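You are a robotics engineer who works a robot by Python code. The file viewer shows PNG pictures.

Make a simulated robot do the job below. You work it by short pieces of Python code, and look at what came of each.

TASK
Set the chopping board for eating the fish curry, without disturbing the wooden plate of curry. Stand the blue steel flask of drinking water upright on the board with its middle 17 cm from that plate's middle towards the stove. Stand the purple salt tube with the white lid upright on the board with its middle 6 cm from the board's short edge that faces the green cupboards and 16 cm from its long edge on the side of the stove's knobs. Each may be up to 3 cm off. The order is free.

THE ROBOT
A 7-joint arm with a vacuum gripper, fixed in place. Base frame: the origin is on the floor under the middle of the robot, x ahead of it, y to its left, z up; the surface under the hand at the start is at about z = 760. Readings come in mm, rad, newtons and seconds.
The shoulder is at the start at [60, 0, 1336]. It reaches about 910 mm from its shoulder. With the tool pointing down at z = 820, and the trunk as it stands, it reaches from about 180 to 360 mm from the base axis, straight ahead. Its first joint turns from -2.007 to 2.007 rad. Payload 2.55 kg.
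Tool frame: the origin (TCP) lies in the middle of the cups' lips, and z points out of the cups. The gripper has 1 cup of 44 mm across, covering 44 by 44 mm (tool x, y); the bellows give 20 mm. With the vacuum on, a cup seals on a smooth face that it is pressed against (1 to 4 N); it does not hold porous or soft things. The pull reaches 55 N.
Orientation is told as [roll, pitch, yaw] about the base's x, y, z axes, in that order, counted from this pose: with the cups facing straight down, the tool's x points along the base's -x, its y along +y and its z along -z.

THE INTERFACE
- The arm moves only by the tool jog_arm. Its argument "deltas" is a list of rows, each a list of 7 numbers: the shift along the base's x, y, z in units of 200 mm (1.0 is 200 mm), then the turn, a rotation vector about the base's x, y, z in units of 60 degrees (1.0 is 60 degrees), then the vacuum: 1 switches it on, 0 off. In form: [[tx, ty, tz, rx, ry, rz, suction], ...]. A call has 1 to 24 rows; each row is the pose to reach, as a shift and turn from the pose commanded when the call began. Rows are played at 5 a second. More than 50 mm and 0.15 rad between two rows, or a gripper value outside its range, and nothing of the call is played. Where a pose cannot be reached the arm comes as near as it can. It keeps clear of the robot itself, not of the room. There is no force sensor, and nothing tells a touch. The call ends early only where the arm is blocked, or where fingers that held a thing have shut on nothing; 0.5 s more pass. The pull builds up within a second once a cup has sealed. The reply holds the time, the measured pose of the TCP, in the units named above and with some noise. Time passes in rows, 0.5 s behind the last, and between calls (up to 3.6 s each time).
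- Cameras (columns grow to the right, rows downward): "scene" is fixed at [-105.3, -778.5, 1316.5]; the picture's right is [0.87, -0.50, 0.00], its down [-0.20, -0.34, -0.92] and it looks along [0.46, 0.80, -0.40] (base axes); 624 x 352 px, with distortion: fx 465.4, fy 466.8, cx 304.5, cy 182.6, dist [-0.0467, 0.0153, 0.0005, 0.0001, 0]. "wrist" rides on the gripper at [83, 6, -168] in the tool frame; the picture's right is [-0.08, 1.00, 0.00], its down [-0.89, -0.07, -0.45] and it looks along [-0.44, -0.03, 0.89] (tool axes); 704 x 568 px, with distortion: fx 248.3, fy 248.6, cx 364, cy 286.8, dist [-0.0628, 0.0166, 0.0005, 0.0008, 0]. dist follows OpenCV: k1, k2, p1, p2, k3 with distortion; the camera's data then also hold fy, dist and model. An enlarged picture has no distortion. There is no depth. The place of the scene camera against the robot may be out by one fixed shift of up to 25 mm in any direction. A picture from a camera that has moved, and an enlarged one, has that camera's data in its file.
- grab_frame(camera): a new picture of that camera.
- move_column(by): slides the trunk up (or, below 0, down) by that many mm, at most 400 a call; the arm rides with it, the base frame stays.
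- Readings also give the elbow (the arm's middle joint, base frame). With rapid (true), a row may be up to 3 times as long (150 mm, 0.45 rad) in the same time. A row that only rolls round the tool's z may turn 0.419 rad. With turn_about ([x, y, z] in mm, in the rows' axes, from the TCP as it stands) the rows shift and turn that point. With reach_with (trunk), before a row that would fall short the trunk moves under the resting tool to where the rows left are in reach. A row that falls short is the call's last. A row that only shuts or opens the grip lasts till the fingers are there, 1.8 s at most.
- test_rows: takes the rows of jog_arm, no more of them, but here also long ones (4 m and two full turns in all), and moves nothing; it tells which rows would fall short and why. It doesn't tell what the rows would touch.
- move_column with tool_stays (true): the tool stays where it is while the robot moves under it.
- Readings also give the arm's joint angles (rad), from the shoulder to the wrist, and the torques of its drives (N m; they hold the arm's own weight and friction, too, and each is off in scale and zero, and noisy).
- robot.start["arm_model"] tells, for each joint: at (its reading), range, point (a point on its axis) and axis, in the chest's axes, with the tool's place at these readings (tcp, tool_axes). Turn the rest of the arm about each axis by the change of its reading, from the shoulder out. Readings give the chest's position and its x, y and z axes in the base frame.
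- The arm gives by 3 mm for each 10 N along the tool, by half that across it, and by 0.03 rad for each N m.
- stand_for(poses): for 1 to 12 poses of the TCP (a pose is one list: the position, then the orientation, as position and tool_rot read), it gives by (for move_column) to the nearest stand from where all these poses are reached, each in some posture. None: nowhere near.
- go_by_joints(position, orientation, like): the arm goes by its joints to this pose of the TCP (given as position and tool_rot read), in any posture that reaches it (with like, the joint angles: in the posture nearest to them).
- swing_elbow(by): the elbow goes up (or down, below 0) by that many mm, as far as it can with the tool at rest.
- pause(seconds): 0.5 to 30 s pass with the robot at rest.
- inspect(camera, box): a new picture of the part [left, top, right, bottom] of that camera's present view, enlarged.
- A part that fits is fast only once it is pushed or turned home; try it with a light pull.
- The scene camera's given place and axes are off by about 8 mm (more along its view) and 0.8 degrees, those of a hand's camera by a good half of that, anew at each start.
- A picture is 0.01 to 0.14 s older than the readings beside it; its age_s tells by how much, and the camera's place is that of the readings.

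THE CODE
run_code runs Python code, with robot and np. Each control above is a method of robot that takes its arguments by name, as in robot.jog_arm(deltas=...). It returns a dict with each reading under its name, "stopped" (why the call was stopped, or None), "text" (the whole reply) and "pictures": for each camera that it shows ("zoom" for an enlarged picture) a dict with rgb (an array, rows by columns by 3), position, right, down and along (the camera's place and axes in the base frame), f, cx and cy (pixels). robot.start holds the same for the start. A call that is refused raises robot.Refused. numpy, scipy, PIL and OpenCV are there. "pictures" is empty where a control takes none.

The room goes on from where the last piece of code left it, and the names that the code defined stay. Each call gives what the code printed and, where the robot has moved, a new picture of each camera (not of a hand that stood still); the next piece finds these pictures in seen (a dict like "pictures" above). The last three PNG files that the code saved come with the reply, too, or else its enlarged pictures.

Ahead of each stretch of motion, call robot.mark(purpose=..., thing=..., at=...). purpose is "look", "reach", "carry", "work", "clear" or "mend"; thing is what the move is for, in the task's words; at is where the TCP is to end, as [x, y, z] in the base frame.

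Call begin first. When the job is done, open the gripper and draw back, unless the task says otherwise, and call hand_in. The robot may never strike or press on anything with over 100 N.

Request:
begin()

```text
The code runs in /workdir/runs/start0.
clock: 0.0
position: [462.2, -51.4, 1057.4]
tool_rot: [-0.001, 0.0, -0.001]
joint angles: [0.129, 0.305, 0.541, 1.653, 0.0, 0.641, -0.129]
joint torques: [-0.23, -9.04, -9.17, -4.74, 0.01, -0.14, 0.02]
elbow: [246.3, -24.3, 1564.3]
trunk travel left (down, up): [-888.0, 102.0]
chest position: [2.0, 0.0, 1334.9]
chest axes: [[1.0, -0.0002, -0.0009], [0.0002, 1.0, -0.0009], [0.0009, 0.0009, 1.0]]
at 0 s; pictures: scene, wrist
```

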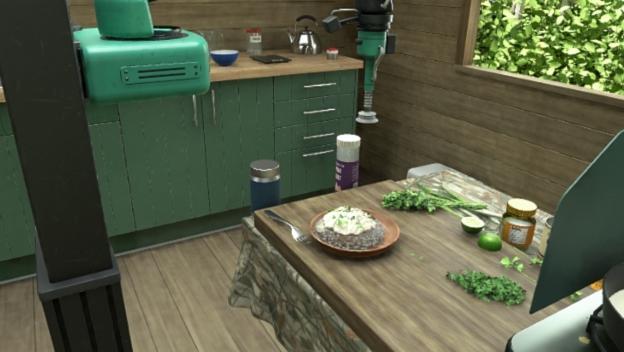

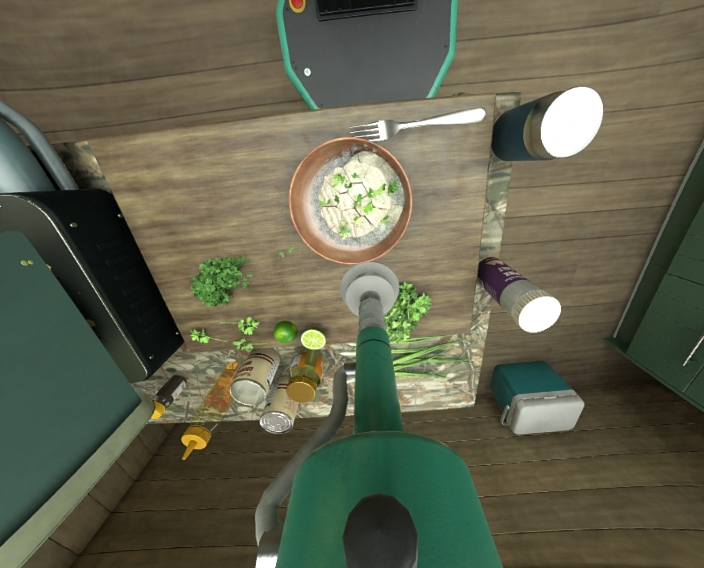

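```python
s=robot.start
print(s.keys())
for k,v in s.items():
    if k not in('pictures',): print(k,v)
for n,p in s['pictures'].items():
    print(n,{k:v for k,v in p.items() if k!='rgb'})
from PIL import Image
for n,p in s['pictures'].items():
    Image.fromarray(p['rgb']).resize((p['rgb'].shape[1]*2,p['rgb'].shape[0]*2),Image.LANCZOS).save(n+'0.png')
```

```text
dict_keys(['stopped', 'text', 'clock', 'position', 'tool_rot', 'joint angles', 'joint torques', 'elbow', 'trunk travel left (down, up)', 'chest position', 'chest axes', 'pictures', 'arm_model'])
stopped None
text clock: 0.0
position: [462.2, -51.4, 1057.4]
tool_rot: [-0.001, 0.0, -0.001]
joint angles: [0.129, 0.305, 0.541, 1.653, 0.0, 0.641, -0.129]
joint torques: [-0.23, -9.04, -9.17, -4.74, 0.01, -0.14, 0.02]
elbow: [246.3, -24.3, 1564.3]
trunk travel left (down, up): [-888.0, 102.0]
chest position: [2.0, 0.0, 1334.9]
chest axes: [[1.0, -0.0002, -0.0009], [0.0002, 1.0, -0.0009], [0.0009, 0.0009, 1.0]]
clock 0.0
position [462.2, -51.4, 1057.4]
tool_rot [-0.001, 0.0, -0.001]
joint angles [0.129, 0.305, 0.541, 1.653, 0.0, 0.641, -0.129]
joint torques [-0.23, -9.04, -9.17, -4.74, 0.01, -0.14, 0.02]
elbow [246.3, -24.3, 1564.3]
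trunk travel left (down, up) [-888.0, 102.0]
chest position [2.0, 0.0, 1334.9]
chest axes [[1.0, -0.0002, -0.0009], [0.0002, 1.0, -0.0009], [0.0009, 0.0009, 1.0]]
arm_model {'at': [0.13003, 0.30578, 0.54158, 1.653, 0.0, 0.64123, -0.12985], 'range': [[-1.95477, 1.95477], [-0.31416, 2.70526], [-0.45379, 1.65806], [0.03491, 2.56563], [-2.86234, 2.86234], [-2.00713, 0.95993], [-3.00197, 3.00197]], 'point': [[58.9, -1.1, -99.7], [58.9, -1.2, 0.3], [105.6, -7.4, 149.9], [245.6, -25.8, 227.0], [334.0, -37.3, 167.4], [461.7, -53.9, -4.9], [461.8, -53.8, -74.9]], 'axis': [[0.0009, 0.0009, -1.0], [0.1297, 0.9916, 0.001], [0.1297, 0.9916, 0.001], [0.1297, 0.9916, 0.001], [0.5938, -0.0768, -0.8009], [0.1296, 0.9916, 0.001], [0.0008, 0.0009, -1.0]], 'slides': [False, False, False, False, False, False, False], 'tcp': [462.0, -53.6, -277.9], 'tool_axes': [[-1.0, 0.0002, -0.0008], [0.0002, 1.0, 0.0009], [0.0008, 0.0009, -1.0]]}
scene {'position': array([-105.3, -778.5, 1316.5]), 'right': array([ 0.8666, -0.499 ,  0.    ]), 'down': array([-0.1986, -0.3448, -0.9174]), 'along': array([ 0.4578,  0.795 , -0.3979]), 'f': 465.4, 'cx': 304.5, 'cy': 182.6, 'fy': 466.8, 'dist': array([-0.0467,  0.0153,  0.0005,  0.0001,  0.    ]), 'model': 'radial', 'age_s': 0.03}
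wrist {'position': array([ 382.1,  -45.3, 1225.7]), 'right': array([0.0804, 0.9967, 0.    ]), 'down': array([ 0.893 , -0.072 ,  0.4444]), 'along': array([ 0.443 , -0.0357, -0.8959]), 'f': 248.3, 'cx': 364.0, 'cy': 286.8, 'fy': 248.6, 'dist': array([-0.0628,  0.0166,  0.0005,  0.0008,  0.    ]), 'model': 'radial', 'age_s': 0.044}
at 0 s; pictures: scene0.png, wrist0.png
```

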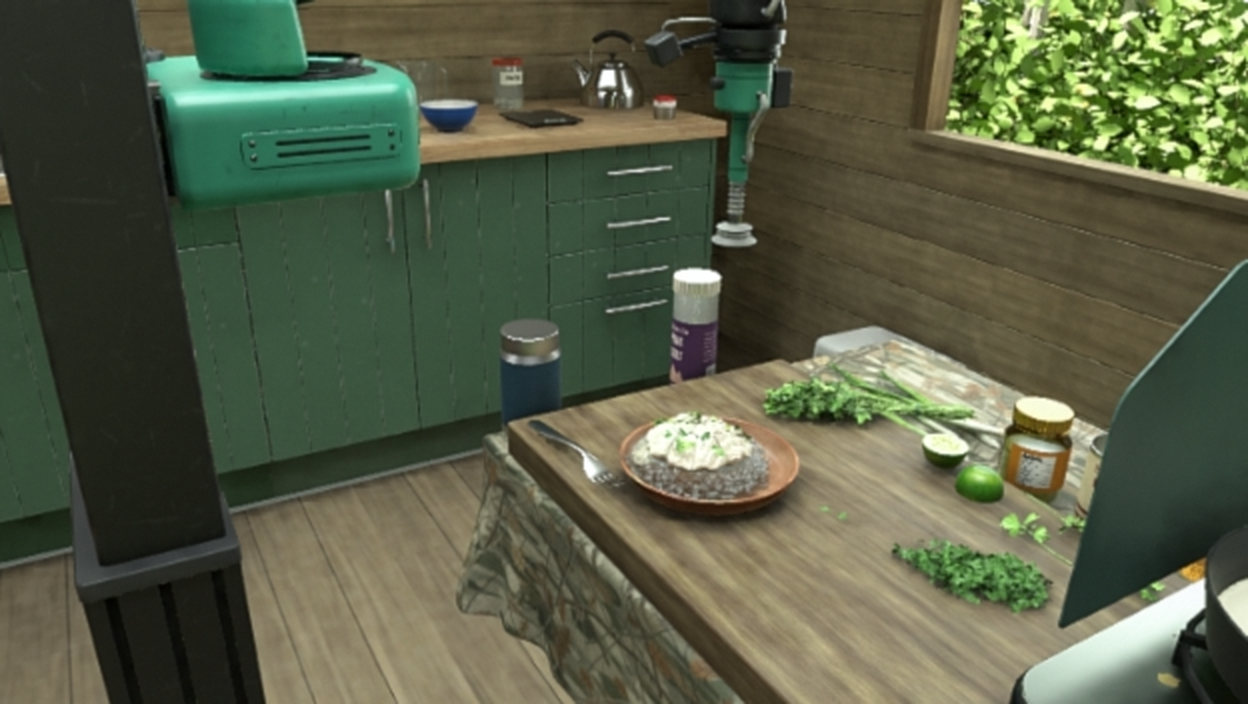

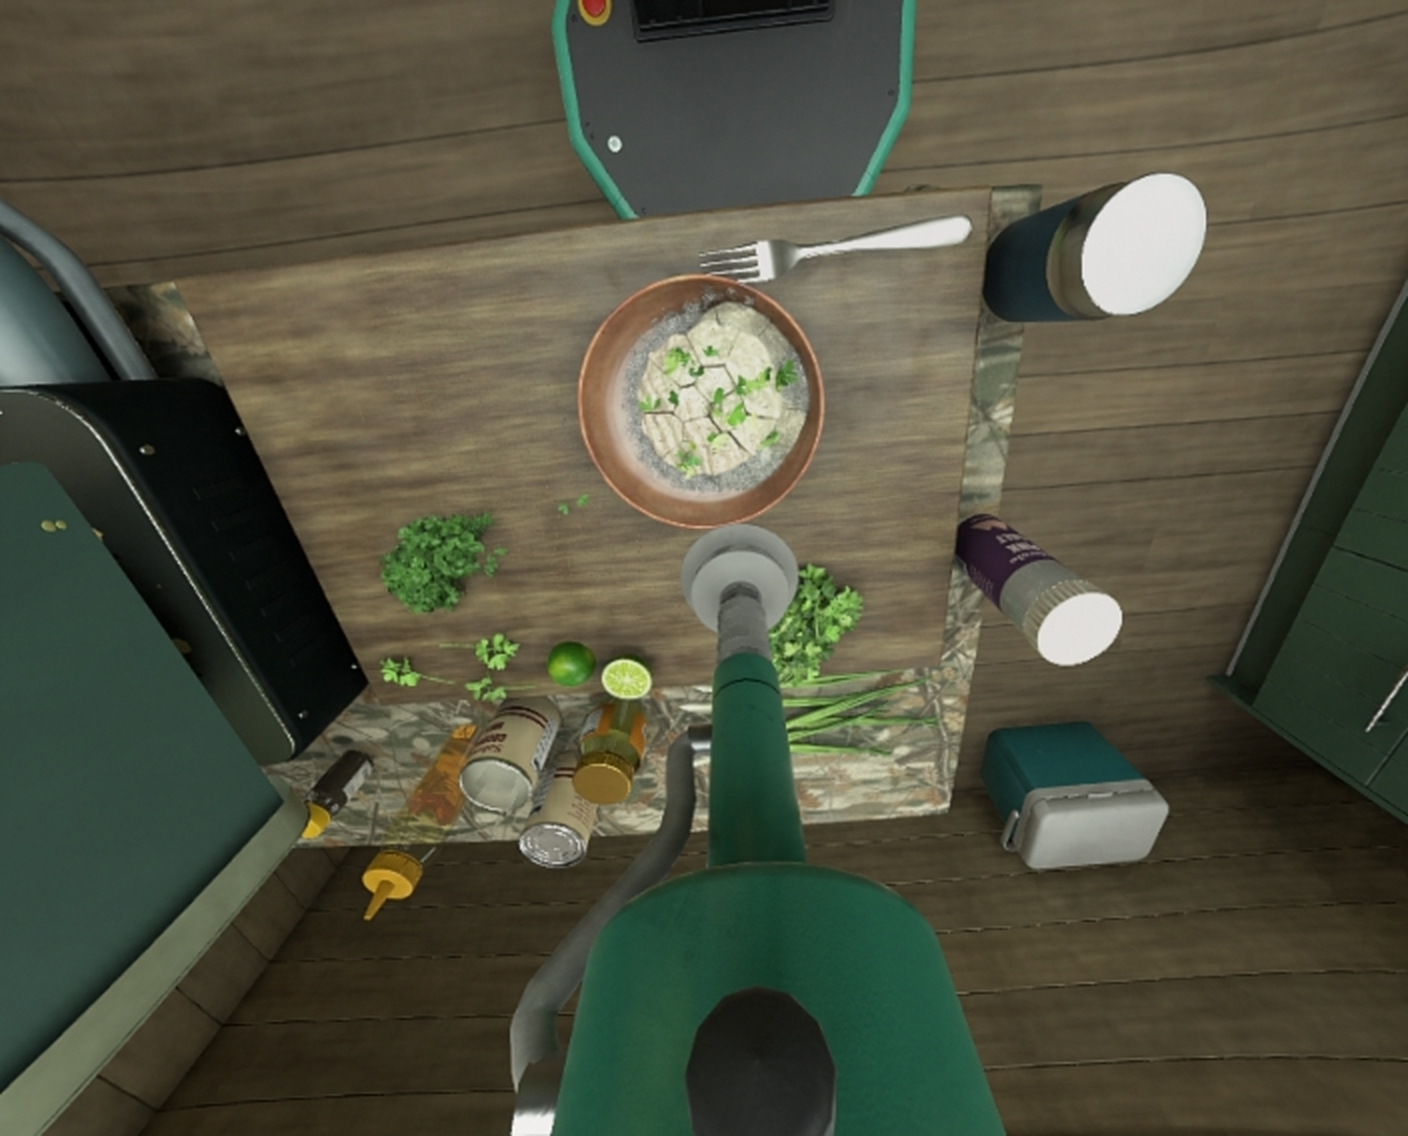

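```python
Z={}
def zoom(name,cam,box):
    r=robot.inspect(camera=cam,box=box)
    p=r['pictures']['zoom']; Z[name]=p
    Image.fromarray(p['rgb']).save(name+'.png')
    print(name,p['rgb'].shape,{k:v for k,v in p.items() if k!='rgb'})
    return p
zoom('s_obj','scene',[230,120,400,240])
zoom('s_stove','scene',[460,200,624,352])
zoom('w_stove','wrist',[0,80,240,420])
```

```text
s_obj (350, 624, 3) {'position': array([-105.3, -778.5, 1316.5]), 'right': array([ 0.8666, -0.499 ,  0.    ]), 'down': array([-0.1986, -0.3448, -0.9174]), 'along': array([ 0.4578,  0.795 , -0.3979]), 'f': 1359.3, 'cx': 281.2, 'cy': 182.6, 'age_s': 0.03}
s_stove (350, 624, 3) {'position': array([-105.3, -778.5, 1316.5]), 'right': array([ 0.8666, -0.499 ,  0.    ]), 'down': array([-0.1986, -0.3448, -0.9174]), 'along': array([ 0.4578,  0.795 , -0.3979]), 'f': 1050.1, 'cx': -132.1, 'cy': -39.4, 'age_s': 0.03}
w_stove (570, 704, 3) {'position': array([ 382.1,  -45.3, 1225.7]), 'right': array([0.0804, 0.9967, 0.    ]), 'down': array([ 0.893 , -0.072 ,  0.4444]), 'along': array([ 0.443 , -0.0357, -0.8959]), 'f': 391.4, 'cx': 613.7, 'cy': 347.4, 'age_s': 0.044}
at 0 s; pictures: s_obj.png, s_stove.png, w_stove.png
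```

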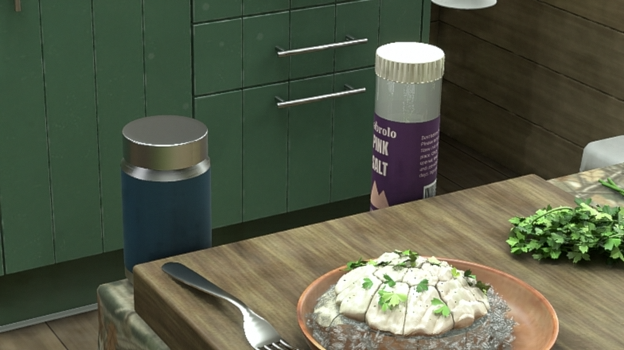

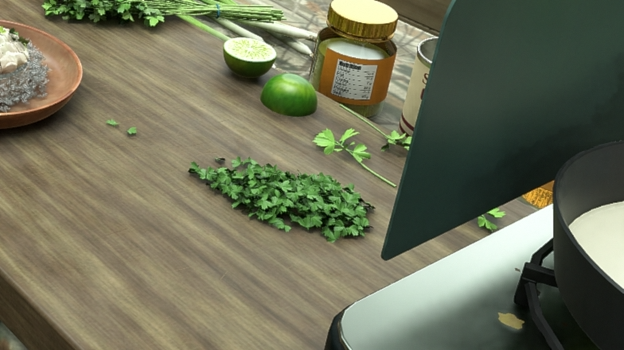

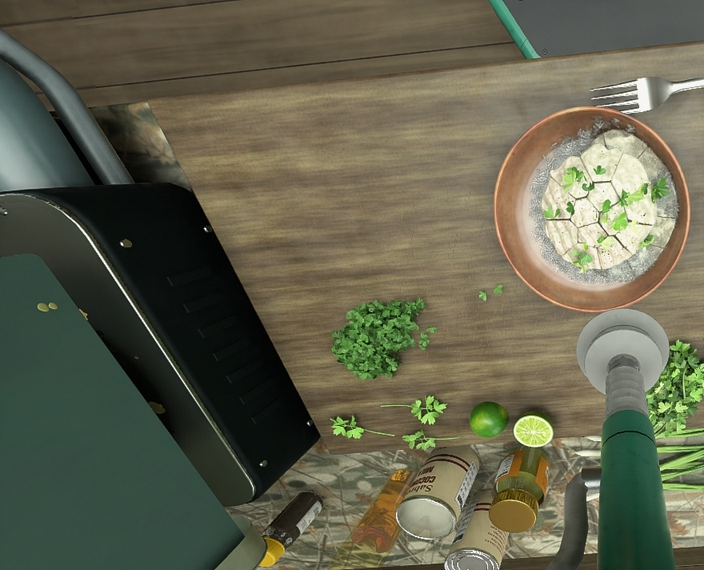

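```python
zoom('w_flask','wrist',[470,70,620,190])
zoom('w_salt','wrist',[450,240,580,350])
zoom('s_flask','scene',[225,150,315,230])
```

```text
w_flask (570, 704, 3) {'position': array([ 382.1,  -45.3, 1225.7]), 'right': array([0.0804, 0.9967, 0.    ]), 'down': array([ 0.893 , -0.072 ,  0.4444]), 'along': array([ 0.443 , -0.0357, -0.8959]), 'f': 1070.0, 'cx': -465.8, 'cy': 993.3, 'age_s': 0.044}
w_salt (570, 704, 3) {'position': array([ 382.1,  -45.3, 1225.7]), 'right': array([0.0804, 0.9967, 0.    ]), 'down': array([ 0.893 , -0.072 ,  0.4444]), 'along': array([ 0.443 , -0.0357, -0.8959]), 'f': 1234.1, 'cx': -422.4, 'cy': 242.7, 'age_s': 0.044}
s_flask (350, 624, 3) {'position': array([-105.3, -778.5, 1316.5]), 'right': array([ 0.8666, -0.499 ,  0.    ]), 'down': array([-0.1986, -0.3448, -0.9174]), 'along': array([ 0.4578,  0.795 , -0.3979]), 'f': 2039.6, 'cx': 463.4, 'cy': 142.6, 'age_s': 0.03}
at 0 s; pictures: w_flask.png, w_salt.png, s_flask.png
```

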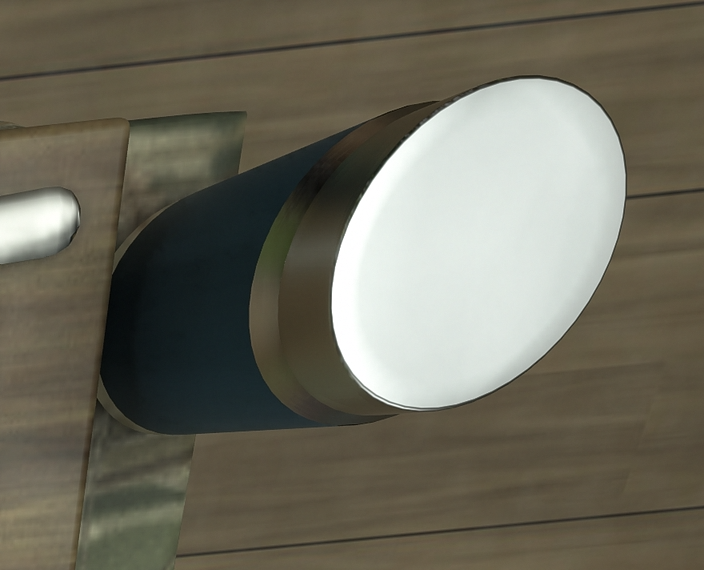

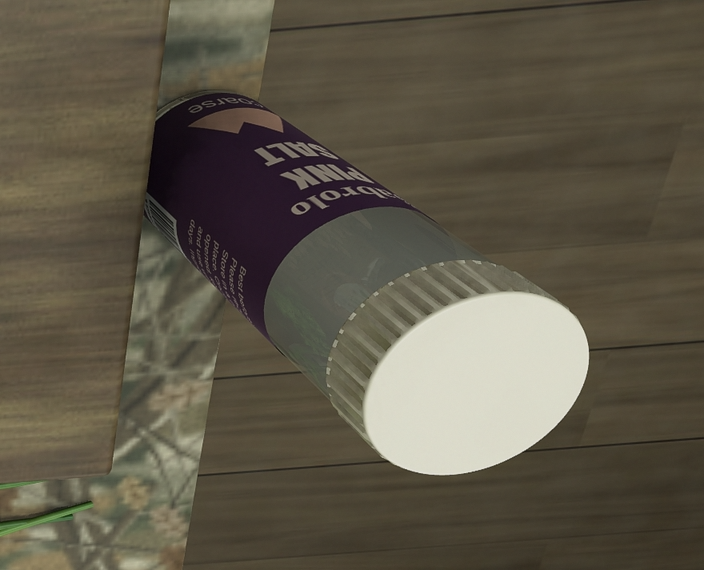

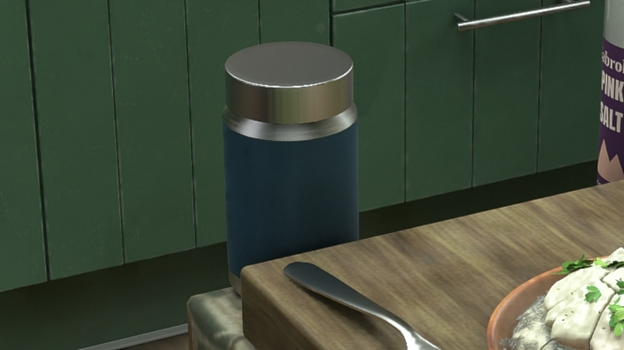

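```python
zoom('s_salt','scene',[310,105,410,200])
zoom('s_plate','scene',[290,195,420,270])
zoom('w_plate','wrist',[270,110,440,280])
```

```text
s_salt (350, 624, 3) {'position': array([-105.3, -778.5, 1316.5]), 'right': array([ 0.8666, -0.499 ,  0.    ]), 'down': array([-0.1986, -0.3448, -0.9174]), 'along': array([ 0.4578,  0.795 , -0.3979]), 'f': 1715.0, 'cx': 106.7, 'cy': 286.2, 'age_s': 0.03}
s_plate (350, 624, 3) {'position': array([-105.3, -778.5, 1316.5]), 'right': array([ 0.8666, -0.499 ,  0.    ]), 'down': array([-0.1986, -0.3448, -0.9174]), 'along': array([ 0.4578,  0.795 , -0.3979]), 'f': 2172.0, 'cx': 75.2, 'cy': -58.0, 'age_s': 0.03}
w_plate (570, 704, 3) {'position': array([ 382.1,  -45.3, 1225.7]), 'right': array([0.0804, 0.9967, 0.    ]), 'down': array([ 0.893 , -0.072 ,  0.4444]), 'along': array([ 0.443 , -0.0357, -0.8959]), 'f': 800.2, 'cx': 383.0, 'cy': 591.5, 'age_s': 0.044}
at 0 s; pictures: s_salt.png, s_plate.png, w_plate.png
```

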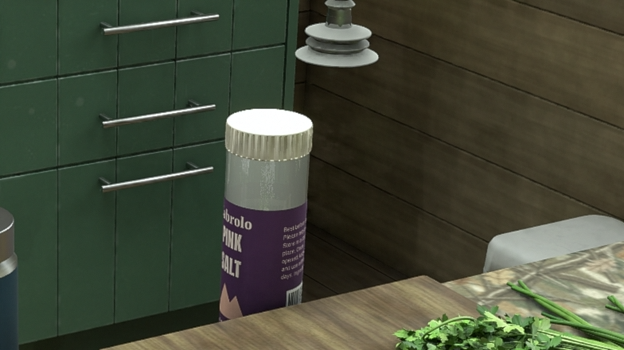

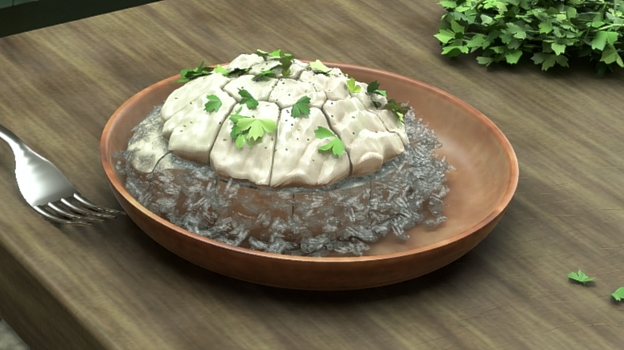

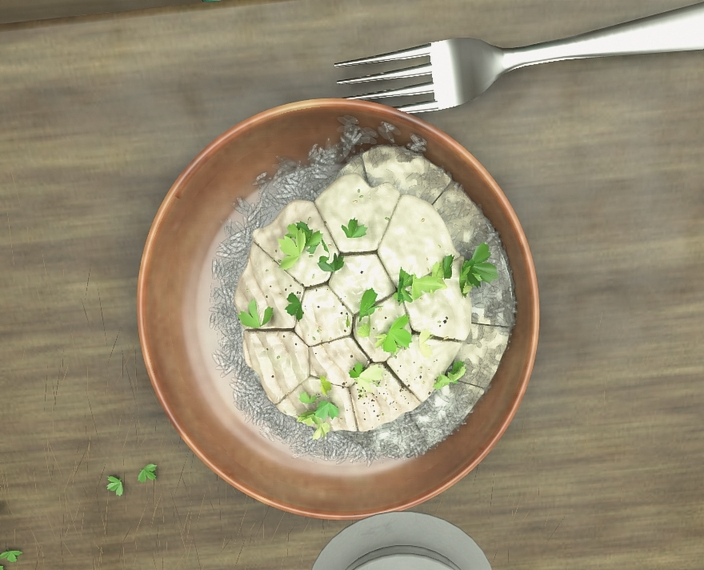

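```python
import cv2
def ray(p,u,v):
    if 'dist' in p:
        K=np.array([[p['f'],0,p['cx']],[0,p['fy'],p['cy']],[0,0,1]])
        x,y=cv2.undistortPoints(np.array([[[u,v]]],float),K,np.array(p['dist']))[0,0]
    else:
        x=(u-p['cx'])/p['f']; y=(v-p['cy'])/p['f']
    d=np.array(p['along'])+x*np.array(p['right'])+y*np.array(p['down'])
    return np.array(p['position'],float),d/np.linalg.norm(d)
def tri(*rs):
    A=np.zeros((3,3));b=np.zeros(3)
    for o,d in rs:
        M=np.eye(3)-np.outer(d,d);A+=M;b+=M@o
    X=np.linalg.solve(A,b)
    return X.round(1),[round(float(np.linalg.norm(np.cross(X-o,d))),1) for o,d in rs]
def onz(r,z):
    o,d=r; return (o+d*(z-o[2])/d[2]).round(1)
def proj(p,X):
    X=np.array(X,float)-p['position']
    x=X@p['right']/(X@p['along']);y=X@p['down']/(X@p['along'])
    if 'dist' in p:
        k1,k2,p1,p2,k3=p['dist'];r2=x*x+y*y
        f=1+k1*r2+k2*r2*r2
        x,y=x*f+2*p1*x*y+p2*(r2+2*x*x),y*f+p1*(r2+2*y*y)+2*p2*x*y
        return np.array([p['cx']+p['f']*x,p['cy']+p['fy']*y])
    return np.array([p['cx']+p['f']*x,p['cy']+p['f']*y])
S0=s['pictures']['scene'];W0=s['pictures']['wrist']
print('cup',proj(Z['s_salt'],s['position']),'seen ~ (337,58)')
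print('flask top',tri(ray(Z['w_flask'],479,243),ray(Z['s_flask'],289,64)))
print('salt top',tri(ray(Z['w_salt'],477,383),ray(Z['s_salt'],270,122)))
print('corner near',tri(ray(Z['w_flask'],127,120),ray(Z['s_flask'],242,267)))
print('corner far',tri(ray(Z['w_salt'],110,472),ray(Z['s_salt'],425,275)))
print('fork end',tri(ray(Z['w_flask'],79,215),ray(Z['s_flask'],287,265)))
print('plate',tri(ray(Z['w_plate'],338,308),ray(Z['s_plate'],310,160)))
print('leaf1',tri(ray(Z['w_plate'],148,473),ray(Z['s_plate'],581,278)))
print('leaf2',tri(ray(Z['w_plate'],115,486),ray(Z['s_plate'],620,295)))
print('half lime',tri(ray(Z['w_stove'],533,431),ray(Z['s_stove'],250,49)))
print('table corner',tri(ray(Z['w_flask'],246,112),ray(Z['s_flask'],188,298)))
print('cup in wrist',proj(W0,s['position']))
```

```text
cup [341.77084906  57.07344193] seen ~ (337,58)
flask top (array([348.8, 201.7, 896.5]), [3.5, 3.5])
salt top (array([592.1, 193.4, 930.3]), [0.7, 0.7])
corner near (array([295.9, 152.6, 802.1]), [6.0, 6.0])
corner far (array([719.2, 156. , 797. ]), [1.9, 1.9])
fork end (array([319. , 141.3, 802.5]), [6.8, 6.8])
plate (array([428.2, -70.2, 825.2]), [0.4, 0.4])
leaf1 (array([ 502.9, -181.7,  801.3]), [6.4, 6.4])
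leaf2 (array([ 508.3, -201. ,  801.9]), [6.9, 6.9])
half lime (array([ 685.9, -171.3,  824.4]), [4.6, 4.6])
table corner (array([287.8, 215.2, 755.9]), [6.5, 6.5])
cup in wrist [364.47959824 283.03541638]
at 0 s; pictures: none, as the robot has not moved
```

```python
zoom('s_cup','scene',[340,85,400,140])
zoom('w_cup','wrist',[320,245,420,335])
zoom('s_board','scene',[240,160,624,352])
poses=[[349,200,890,0,0,0],[349,200,1050,0,0,0],[440,-240,1050,0,0,0],[440,-240,925,0,0,0],[592,193,920,0,0,0],[592,193,1030,0,0,0],[456,94,960,0,0,0],[456,94,1080,0,0,0]]
print(robot.stand_for(poses=poses))
print('flap',tri(ray(Z['w_stove'],37,256),ray(Z['s_stove'],383,259)))
for n,uv in dict(cornerL=(148,101),herbA=(420,300),herbB=(340,330),herbC=(438,335),farL=(325,450)).items():
    print(n,onz(ray(Z['w_stove'],*uv),800))
```

```text
s_cup (350, 624, 3) {'position': array([-105.3, -778.5, 1316.5]), 'right': array([ 0.8666, -0.499 ,  0.    ]), 'down': array([-0.1986, -0.3448, -0.9174]), 'along': array([ 0.4578,  0.795 , -0.3979]), 'f': 2952.1, 'cx': -105.0, 'cy': 619.5, 'age_s': 0.03}
w_cup (570, 704, 3) {'position': array([ 382.1,  -45.3, 1225.7]), 'right': array([0.0804, 0.9967, 0.    ]), 'down': array([ 0.893 , -0.072 ,  0.4444]), 'along': array([ 0.443 , -0.0357, -0.8959]), 'f': 1565.2, 'cx': 314.0, 'cy': 264.3, 'age_s': 0.044}
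s_board (350, 624, 3) {'position': array([-105.3, -778.5, 1316.5]), 'right': array([ 0.8666, -0.499 ,  0.    ]), 'down': array([-0.1986, -0.3448, -0.9174]), 'along': array([ 0.4578,  0.795 , -0.3979]), 'f': 741.1, 'cx': 103.4, 'cy': 55.9, 'age_s': 0.03}
{'stopped': None, 'text': 'by: 0.0', 'by': 0.0, 'pictures': {}}
flap (array([ 412.5, -500.9,  912.9]), [7.7, 7.7])
cornerL [ 304.3 -471.2  800. ]
herbA [ 514.4 -278.5  800. ]
herbB [ 543.5 -384.4  800. ]
herbC [ 559.2 -270.2  800. ]
farL [ 719.5 -476.6  800. ]
at 0 s; pictures: scene, wrist, s_cup.png, w_cup.png, s_board.png
```

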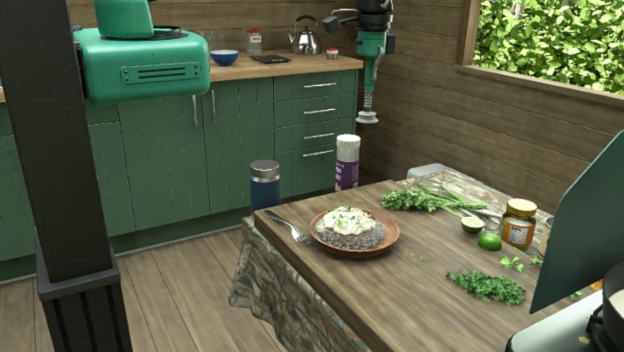

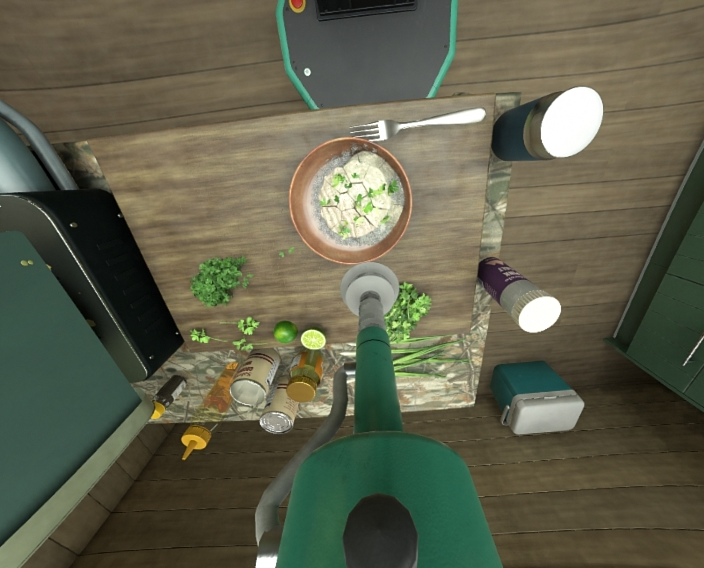

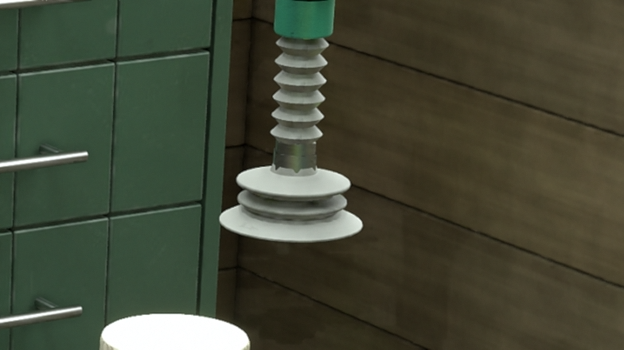

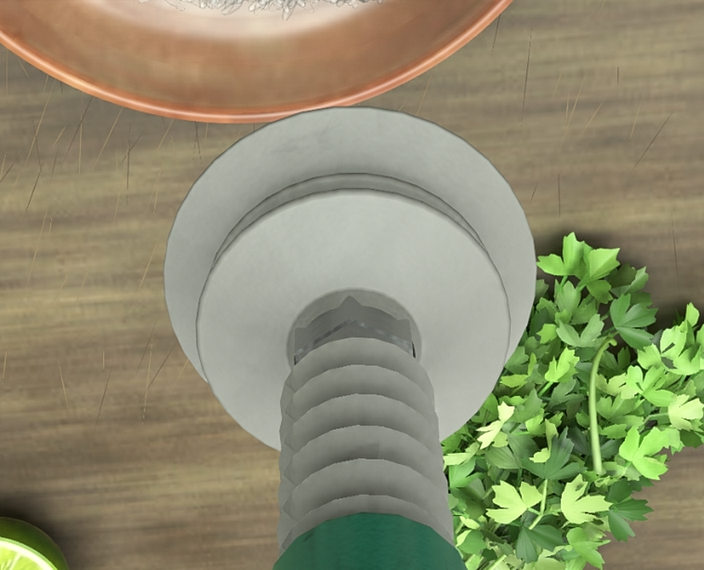

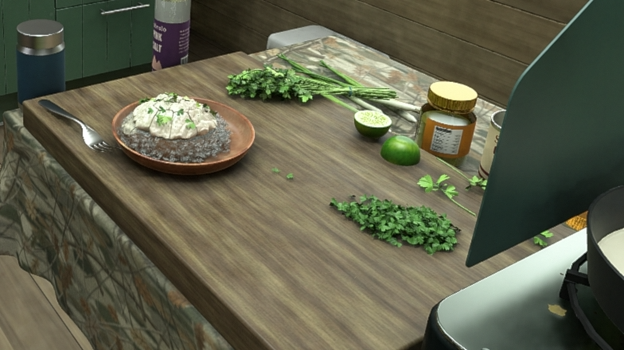

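```python
from scipy.optimize import least_squares
from scipy.spatial.transform import Rotation as Rot
from scipy.ndimage import map_coordinates, gaussian_filter
def refine(p,pts,w=3,arc=None,n=60):
    e=cv2.fitEllipse(np.array(pts,np.float32))
    (cx,cy),(a,b),ang=e;a/=2;b/=2;t=np.radians(ang)
    R=np.array([[np.cos(t),-np.sin(t)],[np.sin(t),np.cos(t)]])
    im=gaussian_filter(p['rgb'].astype(float),(0.7,0.7,0));out=[]
    for th in np.linspace(0,2*np.pi,n,endpoint=False):
        q=R@[a*np.cos(th),b*np.sin(th)]+[cx,cy];nn=R@[np.cos(th)/a,np.sin(th)/b];nn/=np.linalg.norm(nn)
        if arc and not arc(q): continue
        ss=np.arange(-w,w+.01,.25);P=q[None]+ss[:,None]*nn
        v=np.stack([map_coordinates(im[...,c],[P[:,1],P[:,0]],order=1) for c in range(3)],1)
        g=np.linalg.norm(np.gradient(v,axis=0),axis=1);g=gaussian_filter(g,2)
        out.append(P[g.argmax()])
    return np.array(out)
C={}
C['w_flask']=refine(Z['w_flask'],[(331,300),(360,195),(440,108),(530,76),(600,105),(627,180),(595,300),(500,388),(420,410),(355,380)],w=4)
C['w_salt']=refine(Z['w_salt'],[(364,415),(385,355),(440,310),(510,292),(570,312),(589,355),(565,415),(500,465),(440,475),(385,457)],w=4)
C['s_flask']=np.array([(225,65),(240,50),(290,41),(335,48),(353,63),(338,78),(290,87),(245,81)],float)
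C['s_salt']=refine(Z['s_salt'],[(227,121),(240,112),(270,108),(300,114),(312,123),(300,132),(270,135),(240,130)],w=2,n=30)
C['w_plate']=refine(Z['w_plate'],[(138,305),(170,190),(240,124),(330,98),(440,130),(510,205),(540,310),(510,425),(430,500),(330,519),(230,485),(160,400)],w=3,arc=lambda q:not(q[1]>505 and 340<q[0]<420))
C['s_plate']=np.array([(100,145),(115,110),(160,82),(370,67),(450,95),(505,137),(519,172),(500,212),(440,246),(330,263),(210,243),(130,200)],float)
C['w_cup']=refine(Z['w_cup'],[(165,275),(180,205),(240,140),(300,113),(360,106),(430,121),(490,162),(525,220),(536,280),(525,335),(178,340),(200,375)],w=3,arc=lambda q:q[1]<340)
C['s_cup']=np.array([(219,219),(230,208),(232,231),(260,239),(295,242),(330,240),(355,233),(363,225),(352,213)],float)
def show(names,fn):
    ims=[]
    for k in names:
        im=Z[k]['rgb'].copy()
        for q in C[k]: cv2.circle(im,(int(round(q[0])),int(round(q[1]))),2,(255,0,0),-1)
        ims.append(im)
    Image.fromarray(np.vstack([np.hstack(ims[:2]),np.hstack(ims[2:])])).save(fn)
show(['w_flask','w_salt','w_plate','w_cup'],'a.png');show(['s_flask','s_salt','s_plate','s_cup'],'b.png')
def corr(p,x):
    # camera-frame correction: x[:3] shift, x[3:] rotvec
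    M=np.array([p['right'],p['down'],p['along']]).T
    q=dict(p);q['position']=p['position']+M@x[:3]
    M2=M@Rot.from_rotvec(x[3:]).as_matrix()
    q['right'],q['down'],q['along']=M2.T
    return q
def onz_(r,z):
    o,d=r; return o+d*(z-o[2])/d[2]
def circ_res(p,pts,c,r):
    th=np.linspace(0,2*np.pi,181)
    X=np.stack([c[0]+r*np.cos(th),c[1]+r*np.sin(th),np.full_like(th,c[2])],1)-p['position']
    zz=X@p['along'];uv=np.stack([p['cx']+p['f']*(X@p['right'])/zz,p['cy']+p['f']*(X@p['down'])/zz],1)
    mid=(uv[1:]+uv[:-1])/2;t=uv[1:]-uv[:-1];n=np.stack([t[:,1],-t[:,0]],1);n/=np.linalg.norm(n,axis=1)[:,None]
    i=np.linalg.norm(pts[:,None]-mid[None],axis=2).argmin(1)
    return ((pts-mid[i])*n[i]).sum(1)/p['f']
circs={'flask':([349,201,897,35],['w_flask','s_flask']),'salt':([592,193,930,30],['w_salt','s_salt']),'plate':([428,-70,825,100],['w_plate','s_plate'])}
cups=[('w_cup',np.array(s['position'])),('s_cup',np.array(s['position']))]
pts={'cn':([296,153,800],[('w_flask',128,119),('s_flask',241,267)]),
'cf':([719,156,800],[('w_salt',110,473),('s_salt',426,275)]),
'l1':([503,-182,802],[('w_plate',148,473),('s_plate',581,278)]),
'l2':([508,-201,802],[('w_plate',115,486),('s_stove',132,131)]),
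'lime':([686,-171,824],[('w_stove',533,431),('s_stove',250,49)]),
'tc':([288,215,756],[('w_flask',246,112),('s_flask',188,298)]),
'tine':([328,-60,805],[('w_plate',335,64),('s_plate',72,222)])}
def BA(extra=None,verbose=True):
    cn=list(circs);pn=list(pts)
    x0=np.concatenate([np.zeros(12)]+[circs[k][0] for k in cn]+[pts[k][0] for k in pn]).astype(float)
    def unpack(x):
        cc={k:x[12+4*i:16+4*i] for i,k in enumerate(cn)};o=12+4*len(cn)
        pp={k:x[o+3*i:o+3+3*i] for i,k in enumerate(pn)}
        return cc,pp
    def f(x,dbg=False):
        cc,pp=unpack(x);cams={}
        def cam(k):
            if k not in cams: cams[k]=corr(Z[k],x[:6] if k[0]=='s' else x[6:12])
            return cams[k]
        R=[('pri',np.concatenate([x[:3]/14,x[3:6]/0.01,x[6:9]/3.5,x[9:12]/0.006]))]
        sg=lambda k:0.0007 if k[0]=='s' else 0.0015
        for k in cn:
            for z in circs[k][1]:
                zz,ck=(z,z) if isinstance(z,str) else z
                R.append((k+ck,circ_res(cam(zz),C[ck],cc[k][:3],cc[k][3])/sg(zz)*np.sqrt(6/len(C[ck]))))
        for z,P in cups: R.append((z,circ_res(cam(z),C[z],P,22)/sg(z)*np.sqrt(4/len(C[z]))))
        for k in pn:
            for z,u,v in pts[k][1]: R.append((k+z,(proj(cam(z),pp[k])-[u,v])/Z[z]['f']/sg(z)/1.5))
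        R.append(('flat',np.array([pp['cn'][2]-pp['cf'][2],(pp['l1'][2]-2-pp['cn'][2])/1.5,(pp['l2'][2]-2-pp['cn'][2])/1.5])))
        if extra: R.append(('ex',extra(cc,pp)))
        if dbg: print({k:round(float(np.sqrt((r**2).sum())),1) for k,r in R})
        return np.concatenate([r for k,r in R])
    sc=np.ones_like(x0);sc[3:6]=sc[9:12]=0.001
    r=least_squares(f,x0,x_scale=sc,loss='soft_l1',f_scale=2)
    sd=np.sqrt(np.diag(np.linalg.inv(r.jac.T@r.jac)))
    cc,pp=unpack(r.x);cs,ps=unpack(sd)
    if verbose:
        f(r.x,True);print('scene',r.x[:6].round(4),'wrist',r.x[6:12].round(4))
        for k in cc: print(k,cc[k].round(1),cs[k].round(1))
        for k in pp: print(k,pp[k].round(1),ps[k].round(1))
    return r.x,cc,pp
np.set_printoptions(suppress=True)
X,cc,pp=BA()
```

```text
{'pri': 3.5, 'flaskw_flask': 1.2, 'flasks_flask': 1.1, 'saltw_salt': 0.6, 'salts_salt': 1.0, 'platew_plate': 2.4, 'plates_plate': 1.4, 'w_cup': 0.8, 's_cup': 1.0, 'cnw_flask': 0.2, 'cns_flask': 0.5, 'cfw_salt': 0.5, 'cfs_salt': 0.6, 'l1w_plate': 0.4, 'l1s_plate': 0.3, 'l2w_plate': 0.4, 'l2s_stove': 0.4, 'limew_stove': 0.4, 'limes_stove': 0.4, 'tcw_flask': 0.2, 'tcs_flask': 0.4, 'tinew_plate': 1.5, 'tines_plate': 6.5, 'flat': 0.6}
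scene [15.0894  1.2995 24.0001  0.0017 -0.0073 -0.0165] wrist [-3.6162 -3.8233  0.0802  0.0056 -0.0013  0.0084]
flask [350.4 193.8 898.9  34.7] [1.8 2.9 2.3 0.4]
salt [586.  183.4 934.7  29.9] [2.8 3.1 2.3 0.4]
plate [431.7 -73.1 835.   93. ] [1.2 1.1 2.6 0.9]
cn [297.6 143.8 808.6] [2.1 2.9 3.1]
cf [706.6 143.8 808.5] [4.2 3.3 3.3]
l1 [ 497.8 -184.3  810.9] [1.8 1.6 3.1]
l2 [ 503.2 -203.2  811.5] [1.9 1.7 3.1]
lime [ 673.7 -174.   835.4] [3.2 1.9 3.1]
tc [290.2 205.5 762.3] [2.4 3.7 4.1]
tine [324.5 -62.6 822.6] [1.6 1.6 2.9]
at 0 s; pictures: a.png, b.png
```

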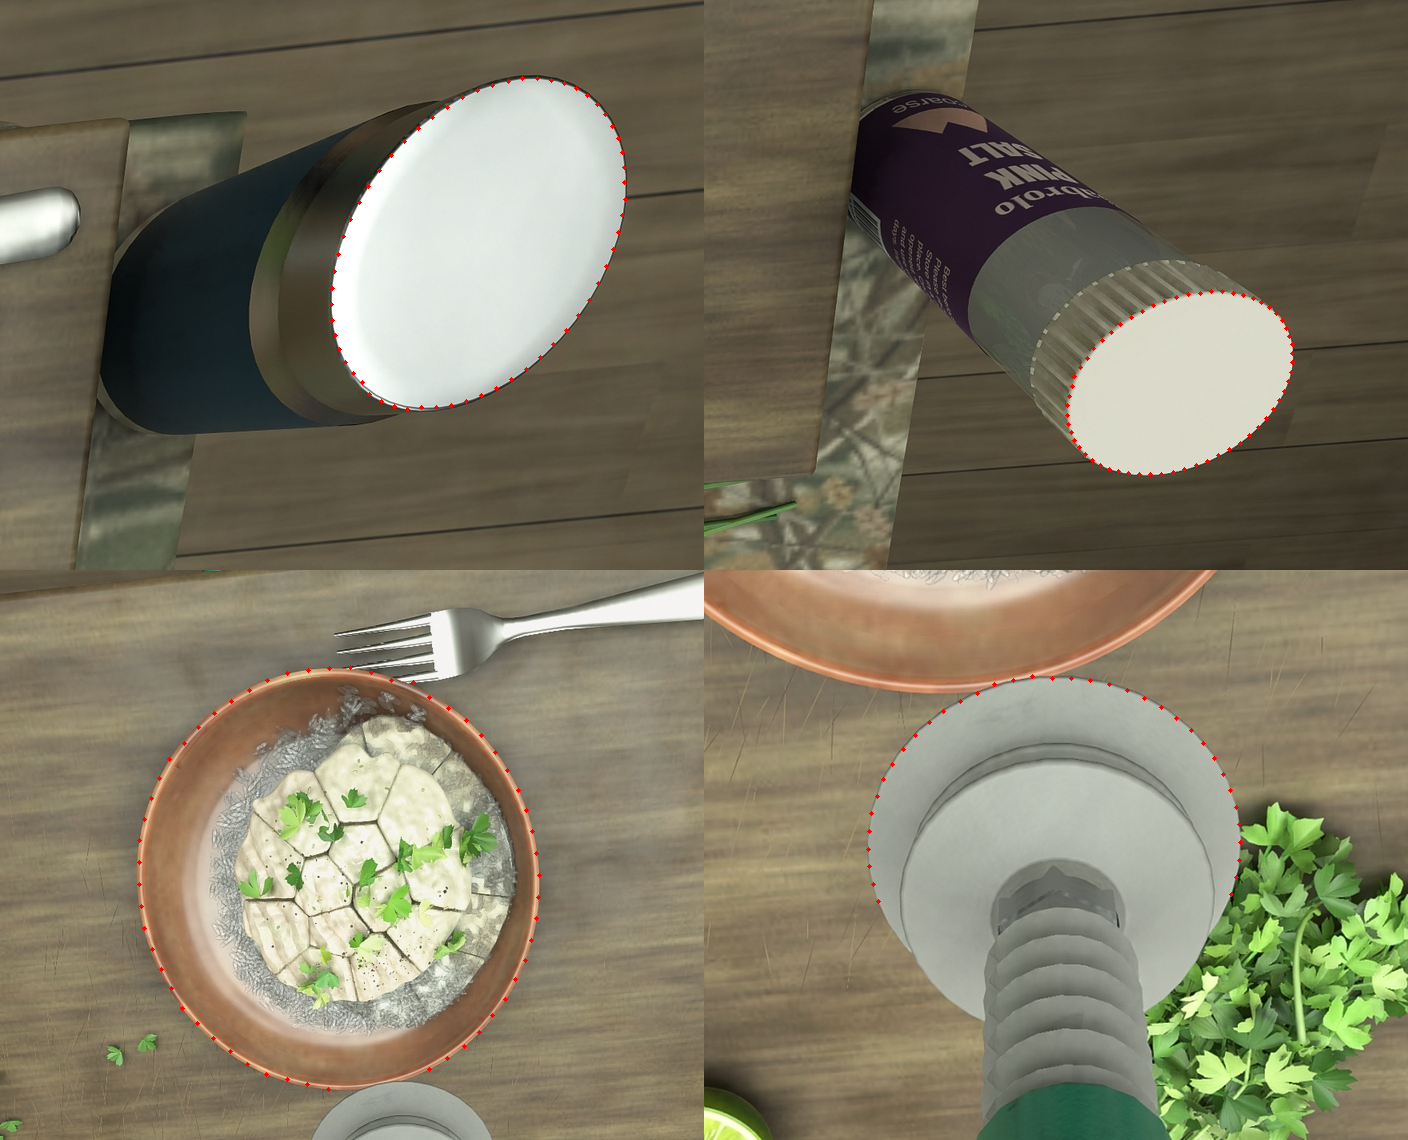

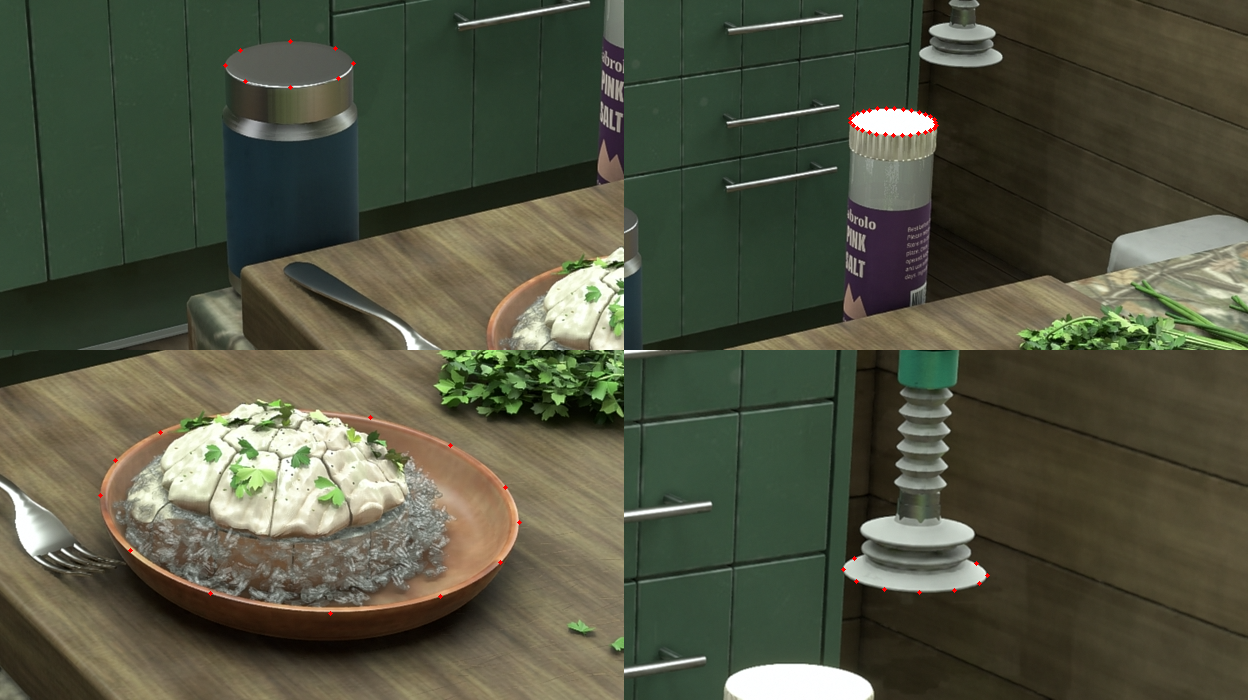

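```python
pts.pop('tine')
X,cc,pp=BA()
cmd=np.array(s['position'],float)
def bez(P,n=400):
    from math import comb
    P=np.array(P,float);k=len(P)-1;t=np.linspace(0,1,n)[:,None]
    return sum(comb(k,i)*t**i*(1-t)**(k-i)*P[i] for i in range(k+1))
def sample(path,n):
    L=np.r_[0,np.cumsum(np.linalg.norm(np.diff(path,axis=0),axis=1))]
    t=np.arange(1,n+1)/n;u=(1-np.cos(np.pi*t))/2*L[-1]
    return np.stack([np.interp(u,L,path[:,i]) for i in range(3)],1)
def rows(Q,vac):
    vac=np.broadcast_to(vac,len(Q))
    return [[*((q-cmd)/200).tolist(),0,0,0,int(v)] for q,v in zip(Q,vac)]
def play(Q,vac):
    global cmd,last
    last=robot.jog_arm(deltas=rows(Q,vac));print(last['text'])
    cmd=np.array(Q[-1],float) if not last['stopped'] else np.array(last['position'],float)
    return last
F=cc['flask'];goal=[F[0],F[1],935]
Q=sample(bez([cmd,[F[0]+25,F[1]-55,1040],[F[0],F[1],1000],goal]),12)
t=robot.test_rows(deltas=rows(Q,0));print(t['text'])
```

```text
{'pri': 3.3, 'flaskw_flask': 1.2, 'flasks_flask': 1.0, 'saltw_salt': 0.5, 'salts_salt': 0.7, 'platew_plate': 2.4, 'plates_plate': 1.3, 'w_cup': 0.8, 's_cup': 1.0, 'cnw_flask': 0.2, 'cns_flask': 0.5, 'cfw_salt': 0.6, 'cfs_salt': 0.8, 'l1w_plate': 0.5, 'l1s_plate': 0.4, 'l2w_plate': 0.6, 'l2s_stove': 0.5, 'limew_stove': 0.4, 'limes_stove': 0.4, 'tcw_flask': 0.2, 'tcs_flask': 0.5, 'flat': 0.7}
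scene [12.5686  0.214  19.9107 -0.0001 -0.0053 -0.016 ] wrist [-3.9655 -4.0206  0.2036  0.0045  0.0005  0.0085]
flask [350.3 194.9 897.8  34.8] [1.8 2.9 2.3 0.4]
salt [587.3 185.2 933.2  30.2] [2.8 3.1 2.3 0.4]
plate [432.1 -72.7 833.5  93.3] [1.2 1.1 2.6 0.9]
cn [297.4 145.  806.8] [2.1 2.9 3.1]
cf [708.9 145.4 806.5] [4.2 3.3 3.3]
l1 [ 498.6 -184.3  809.1] [1.8 1.6 3. ]
l2 [ 504.1 -203.3  809.7] [1.9 1.7 3. ]
lime [ 675.6 -174.1  833.5] [3.2 1.9 3.1]
tc [290.  207.  760.2] [2.4 3.7 4.1]
every row is in reach
at 0 s; pictures: scene, wrist
```

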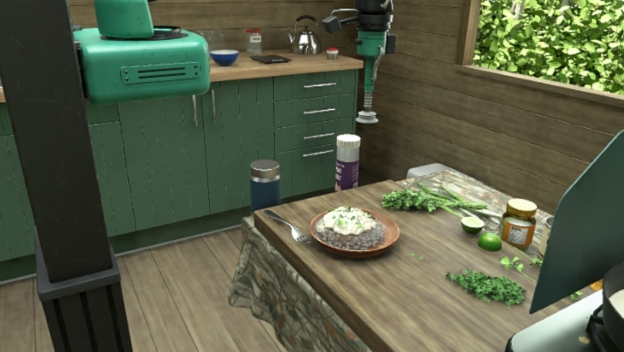

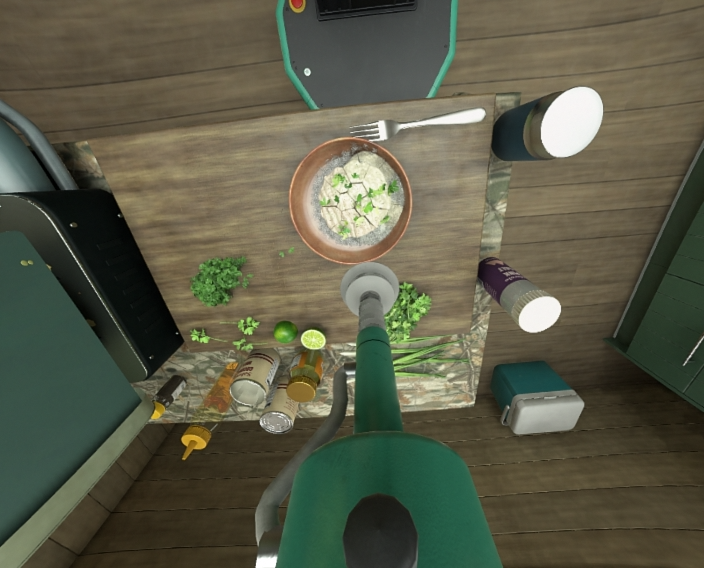

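```python
robot.mark(purpose='reach',thing='blue steel flask',at=[float(F[0]),float(F[1]),float(F[2])])
r=play(Q,0)
zoom('w1_flask','wrist',[290,170,440,340])
zoom('s1_cup','scene',[225,120,305,190])
zoom('w1_all','wrist',[60,60,460,520])
```

```text
clock: 3.4
position: [351.5, 194.1, 935.4]
tool_rot: [-0.001, 0.0, -0.001]
joint angles: [-0.583, 0.454, 0.726, 1.684, 0.002, 0.278, 0.581]
joint torques: [0.09, -9.15, -8.18, -2.33, 0.12, -0.15, 0.03]
elbow: [250.2, 127.2, 1505.6]
joints allow a turn about the tool's z of: [2.443, -3.491]
trunk travel left (down, up): [-888.0, 102.0]
chest position: [0.6, 2.6, 1336.2]
chest axes: [[1.0, 0.0, -0.0006], [0.0, 1.0, -0.002], [0.0006, 0.002, 1.0]]
w1_flask (570, 704, 3) {'position': array([ 269.7,  200.4, 1103.3]), 'right': array([ 0.0801,  0.9967, -0.    ]), 'down': array([ 0.8924, -0.0717,  0.4456]), 'along': array([ 0.4441, -0.0358, -0.8953]), 'f': 819.5, 'cx': 348.9, 'cy': 392.8, 'age_s': 0.022}
s1_cup (350, 624, 3) {'position': array([-105.3, -778.5, 1316.5]), 'right': array([ 0.8666, -0.499 ,  0.    ]), 'down': array([-0.1986, -0.3448, -0.9174]), 'along': array([ 0.4578,  0.795 , -0.3979]), 'f': 2331.3, 'cx': 510.1, 'cy': 313.3, 'age_s': 0.04}
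w1_all (570, 704, 3) {'position': array([ 269.7,  200.4, 1103.3]), 'right': array([ 0.0801,  0.9967, -0.    ]), 'down': array([ 0.8924, -0.0717,  0.4456]), 'along': array([ 0.4441, -0.0358, -0.8953]), 'f': 291.7, 'cx': 457.3, 'cy': 281.5, 'age_s': 0.022}
at 3 s; pictures: scene, wrist, w1_flask.png, s1_cup.png, w1_all.png
```

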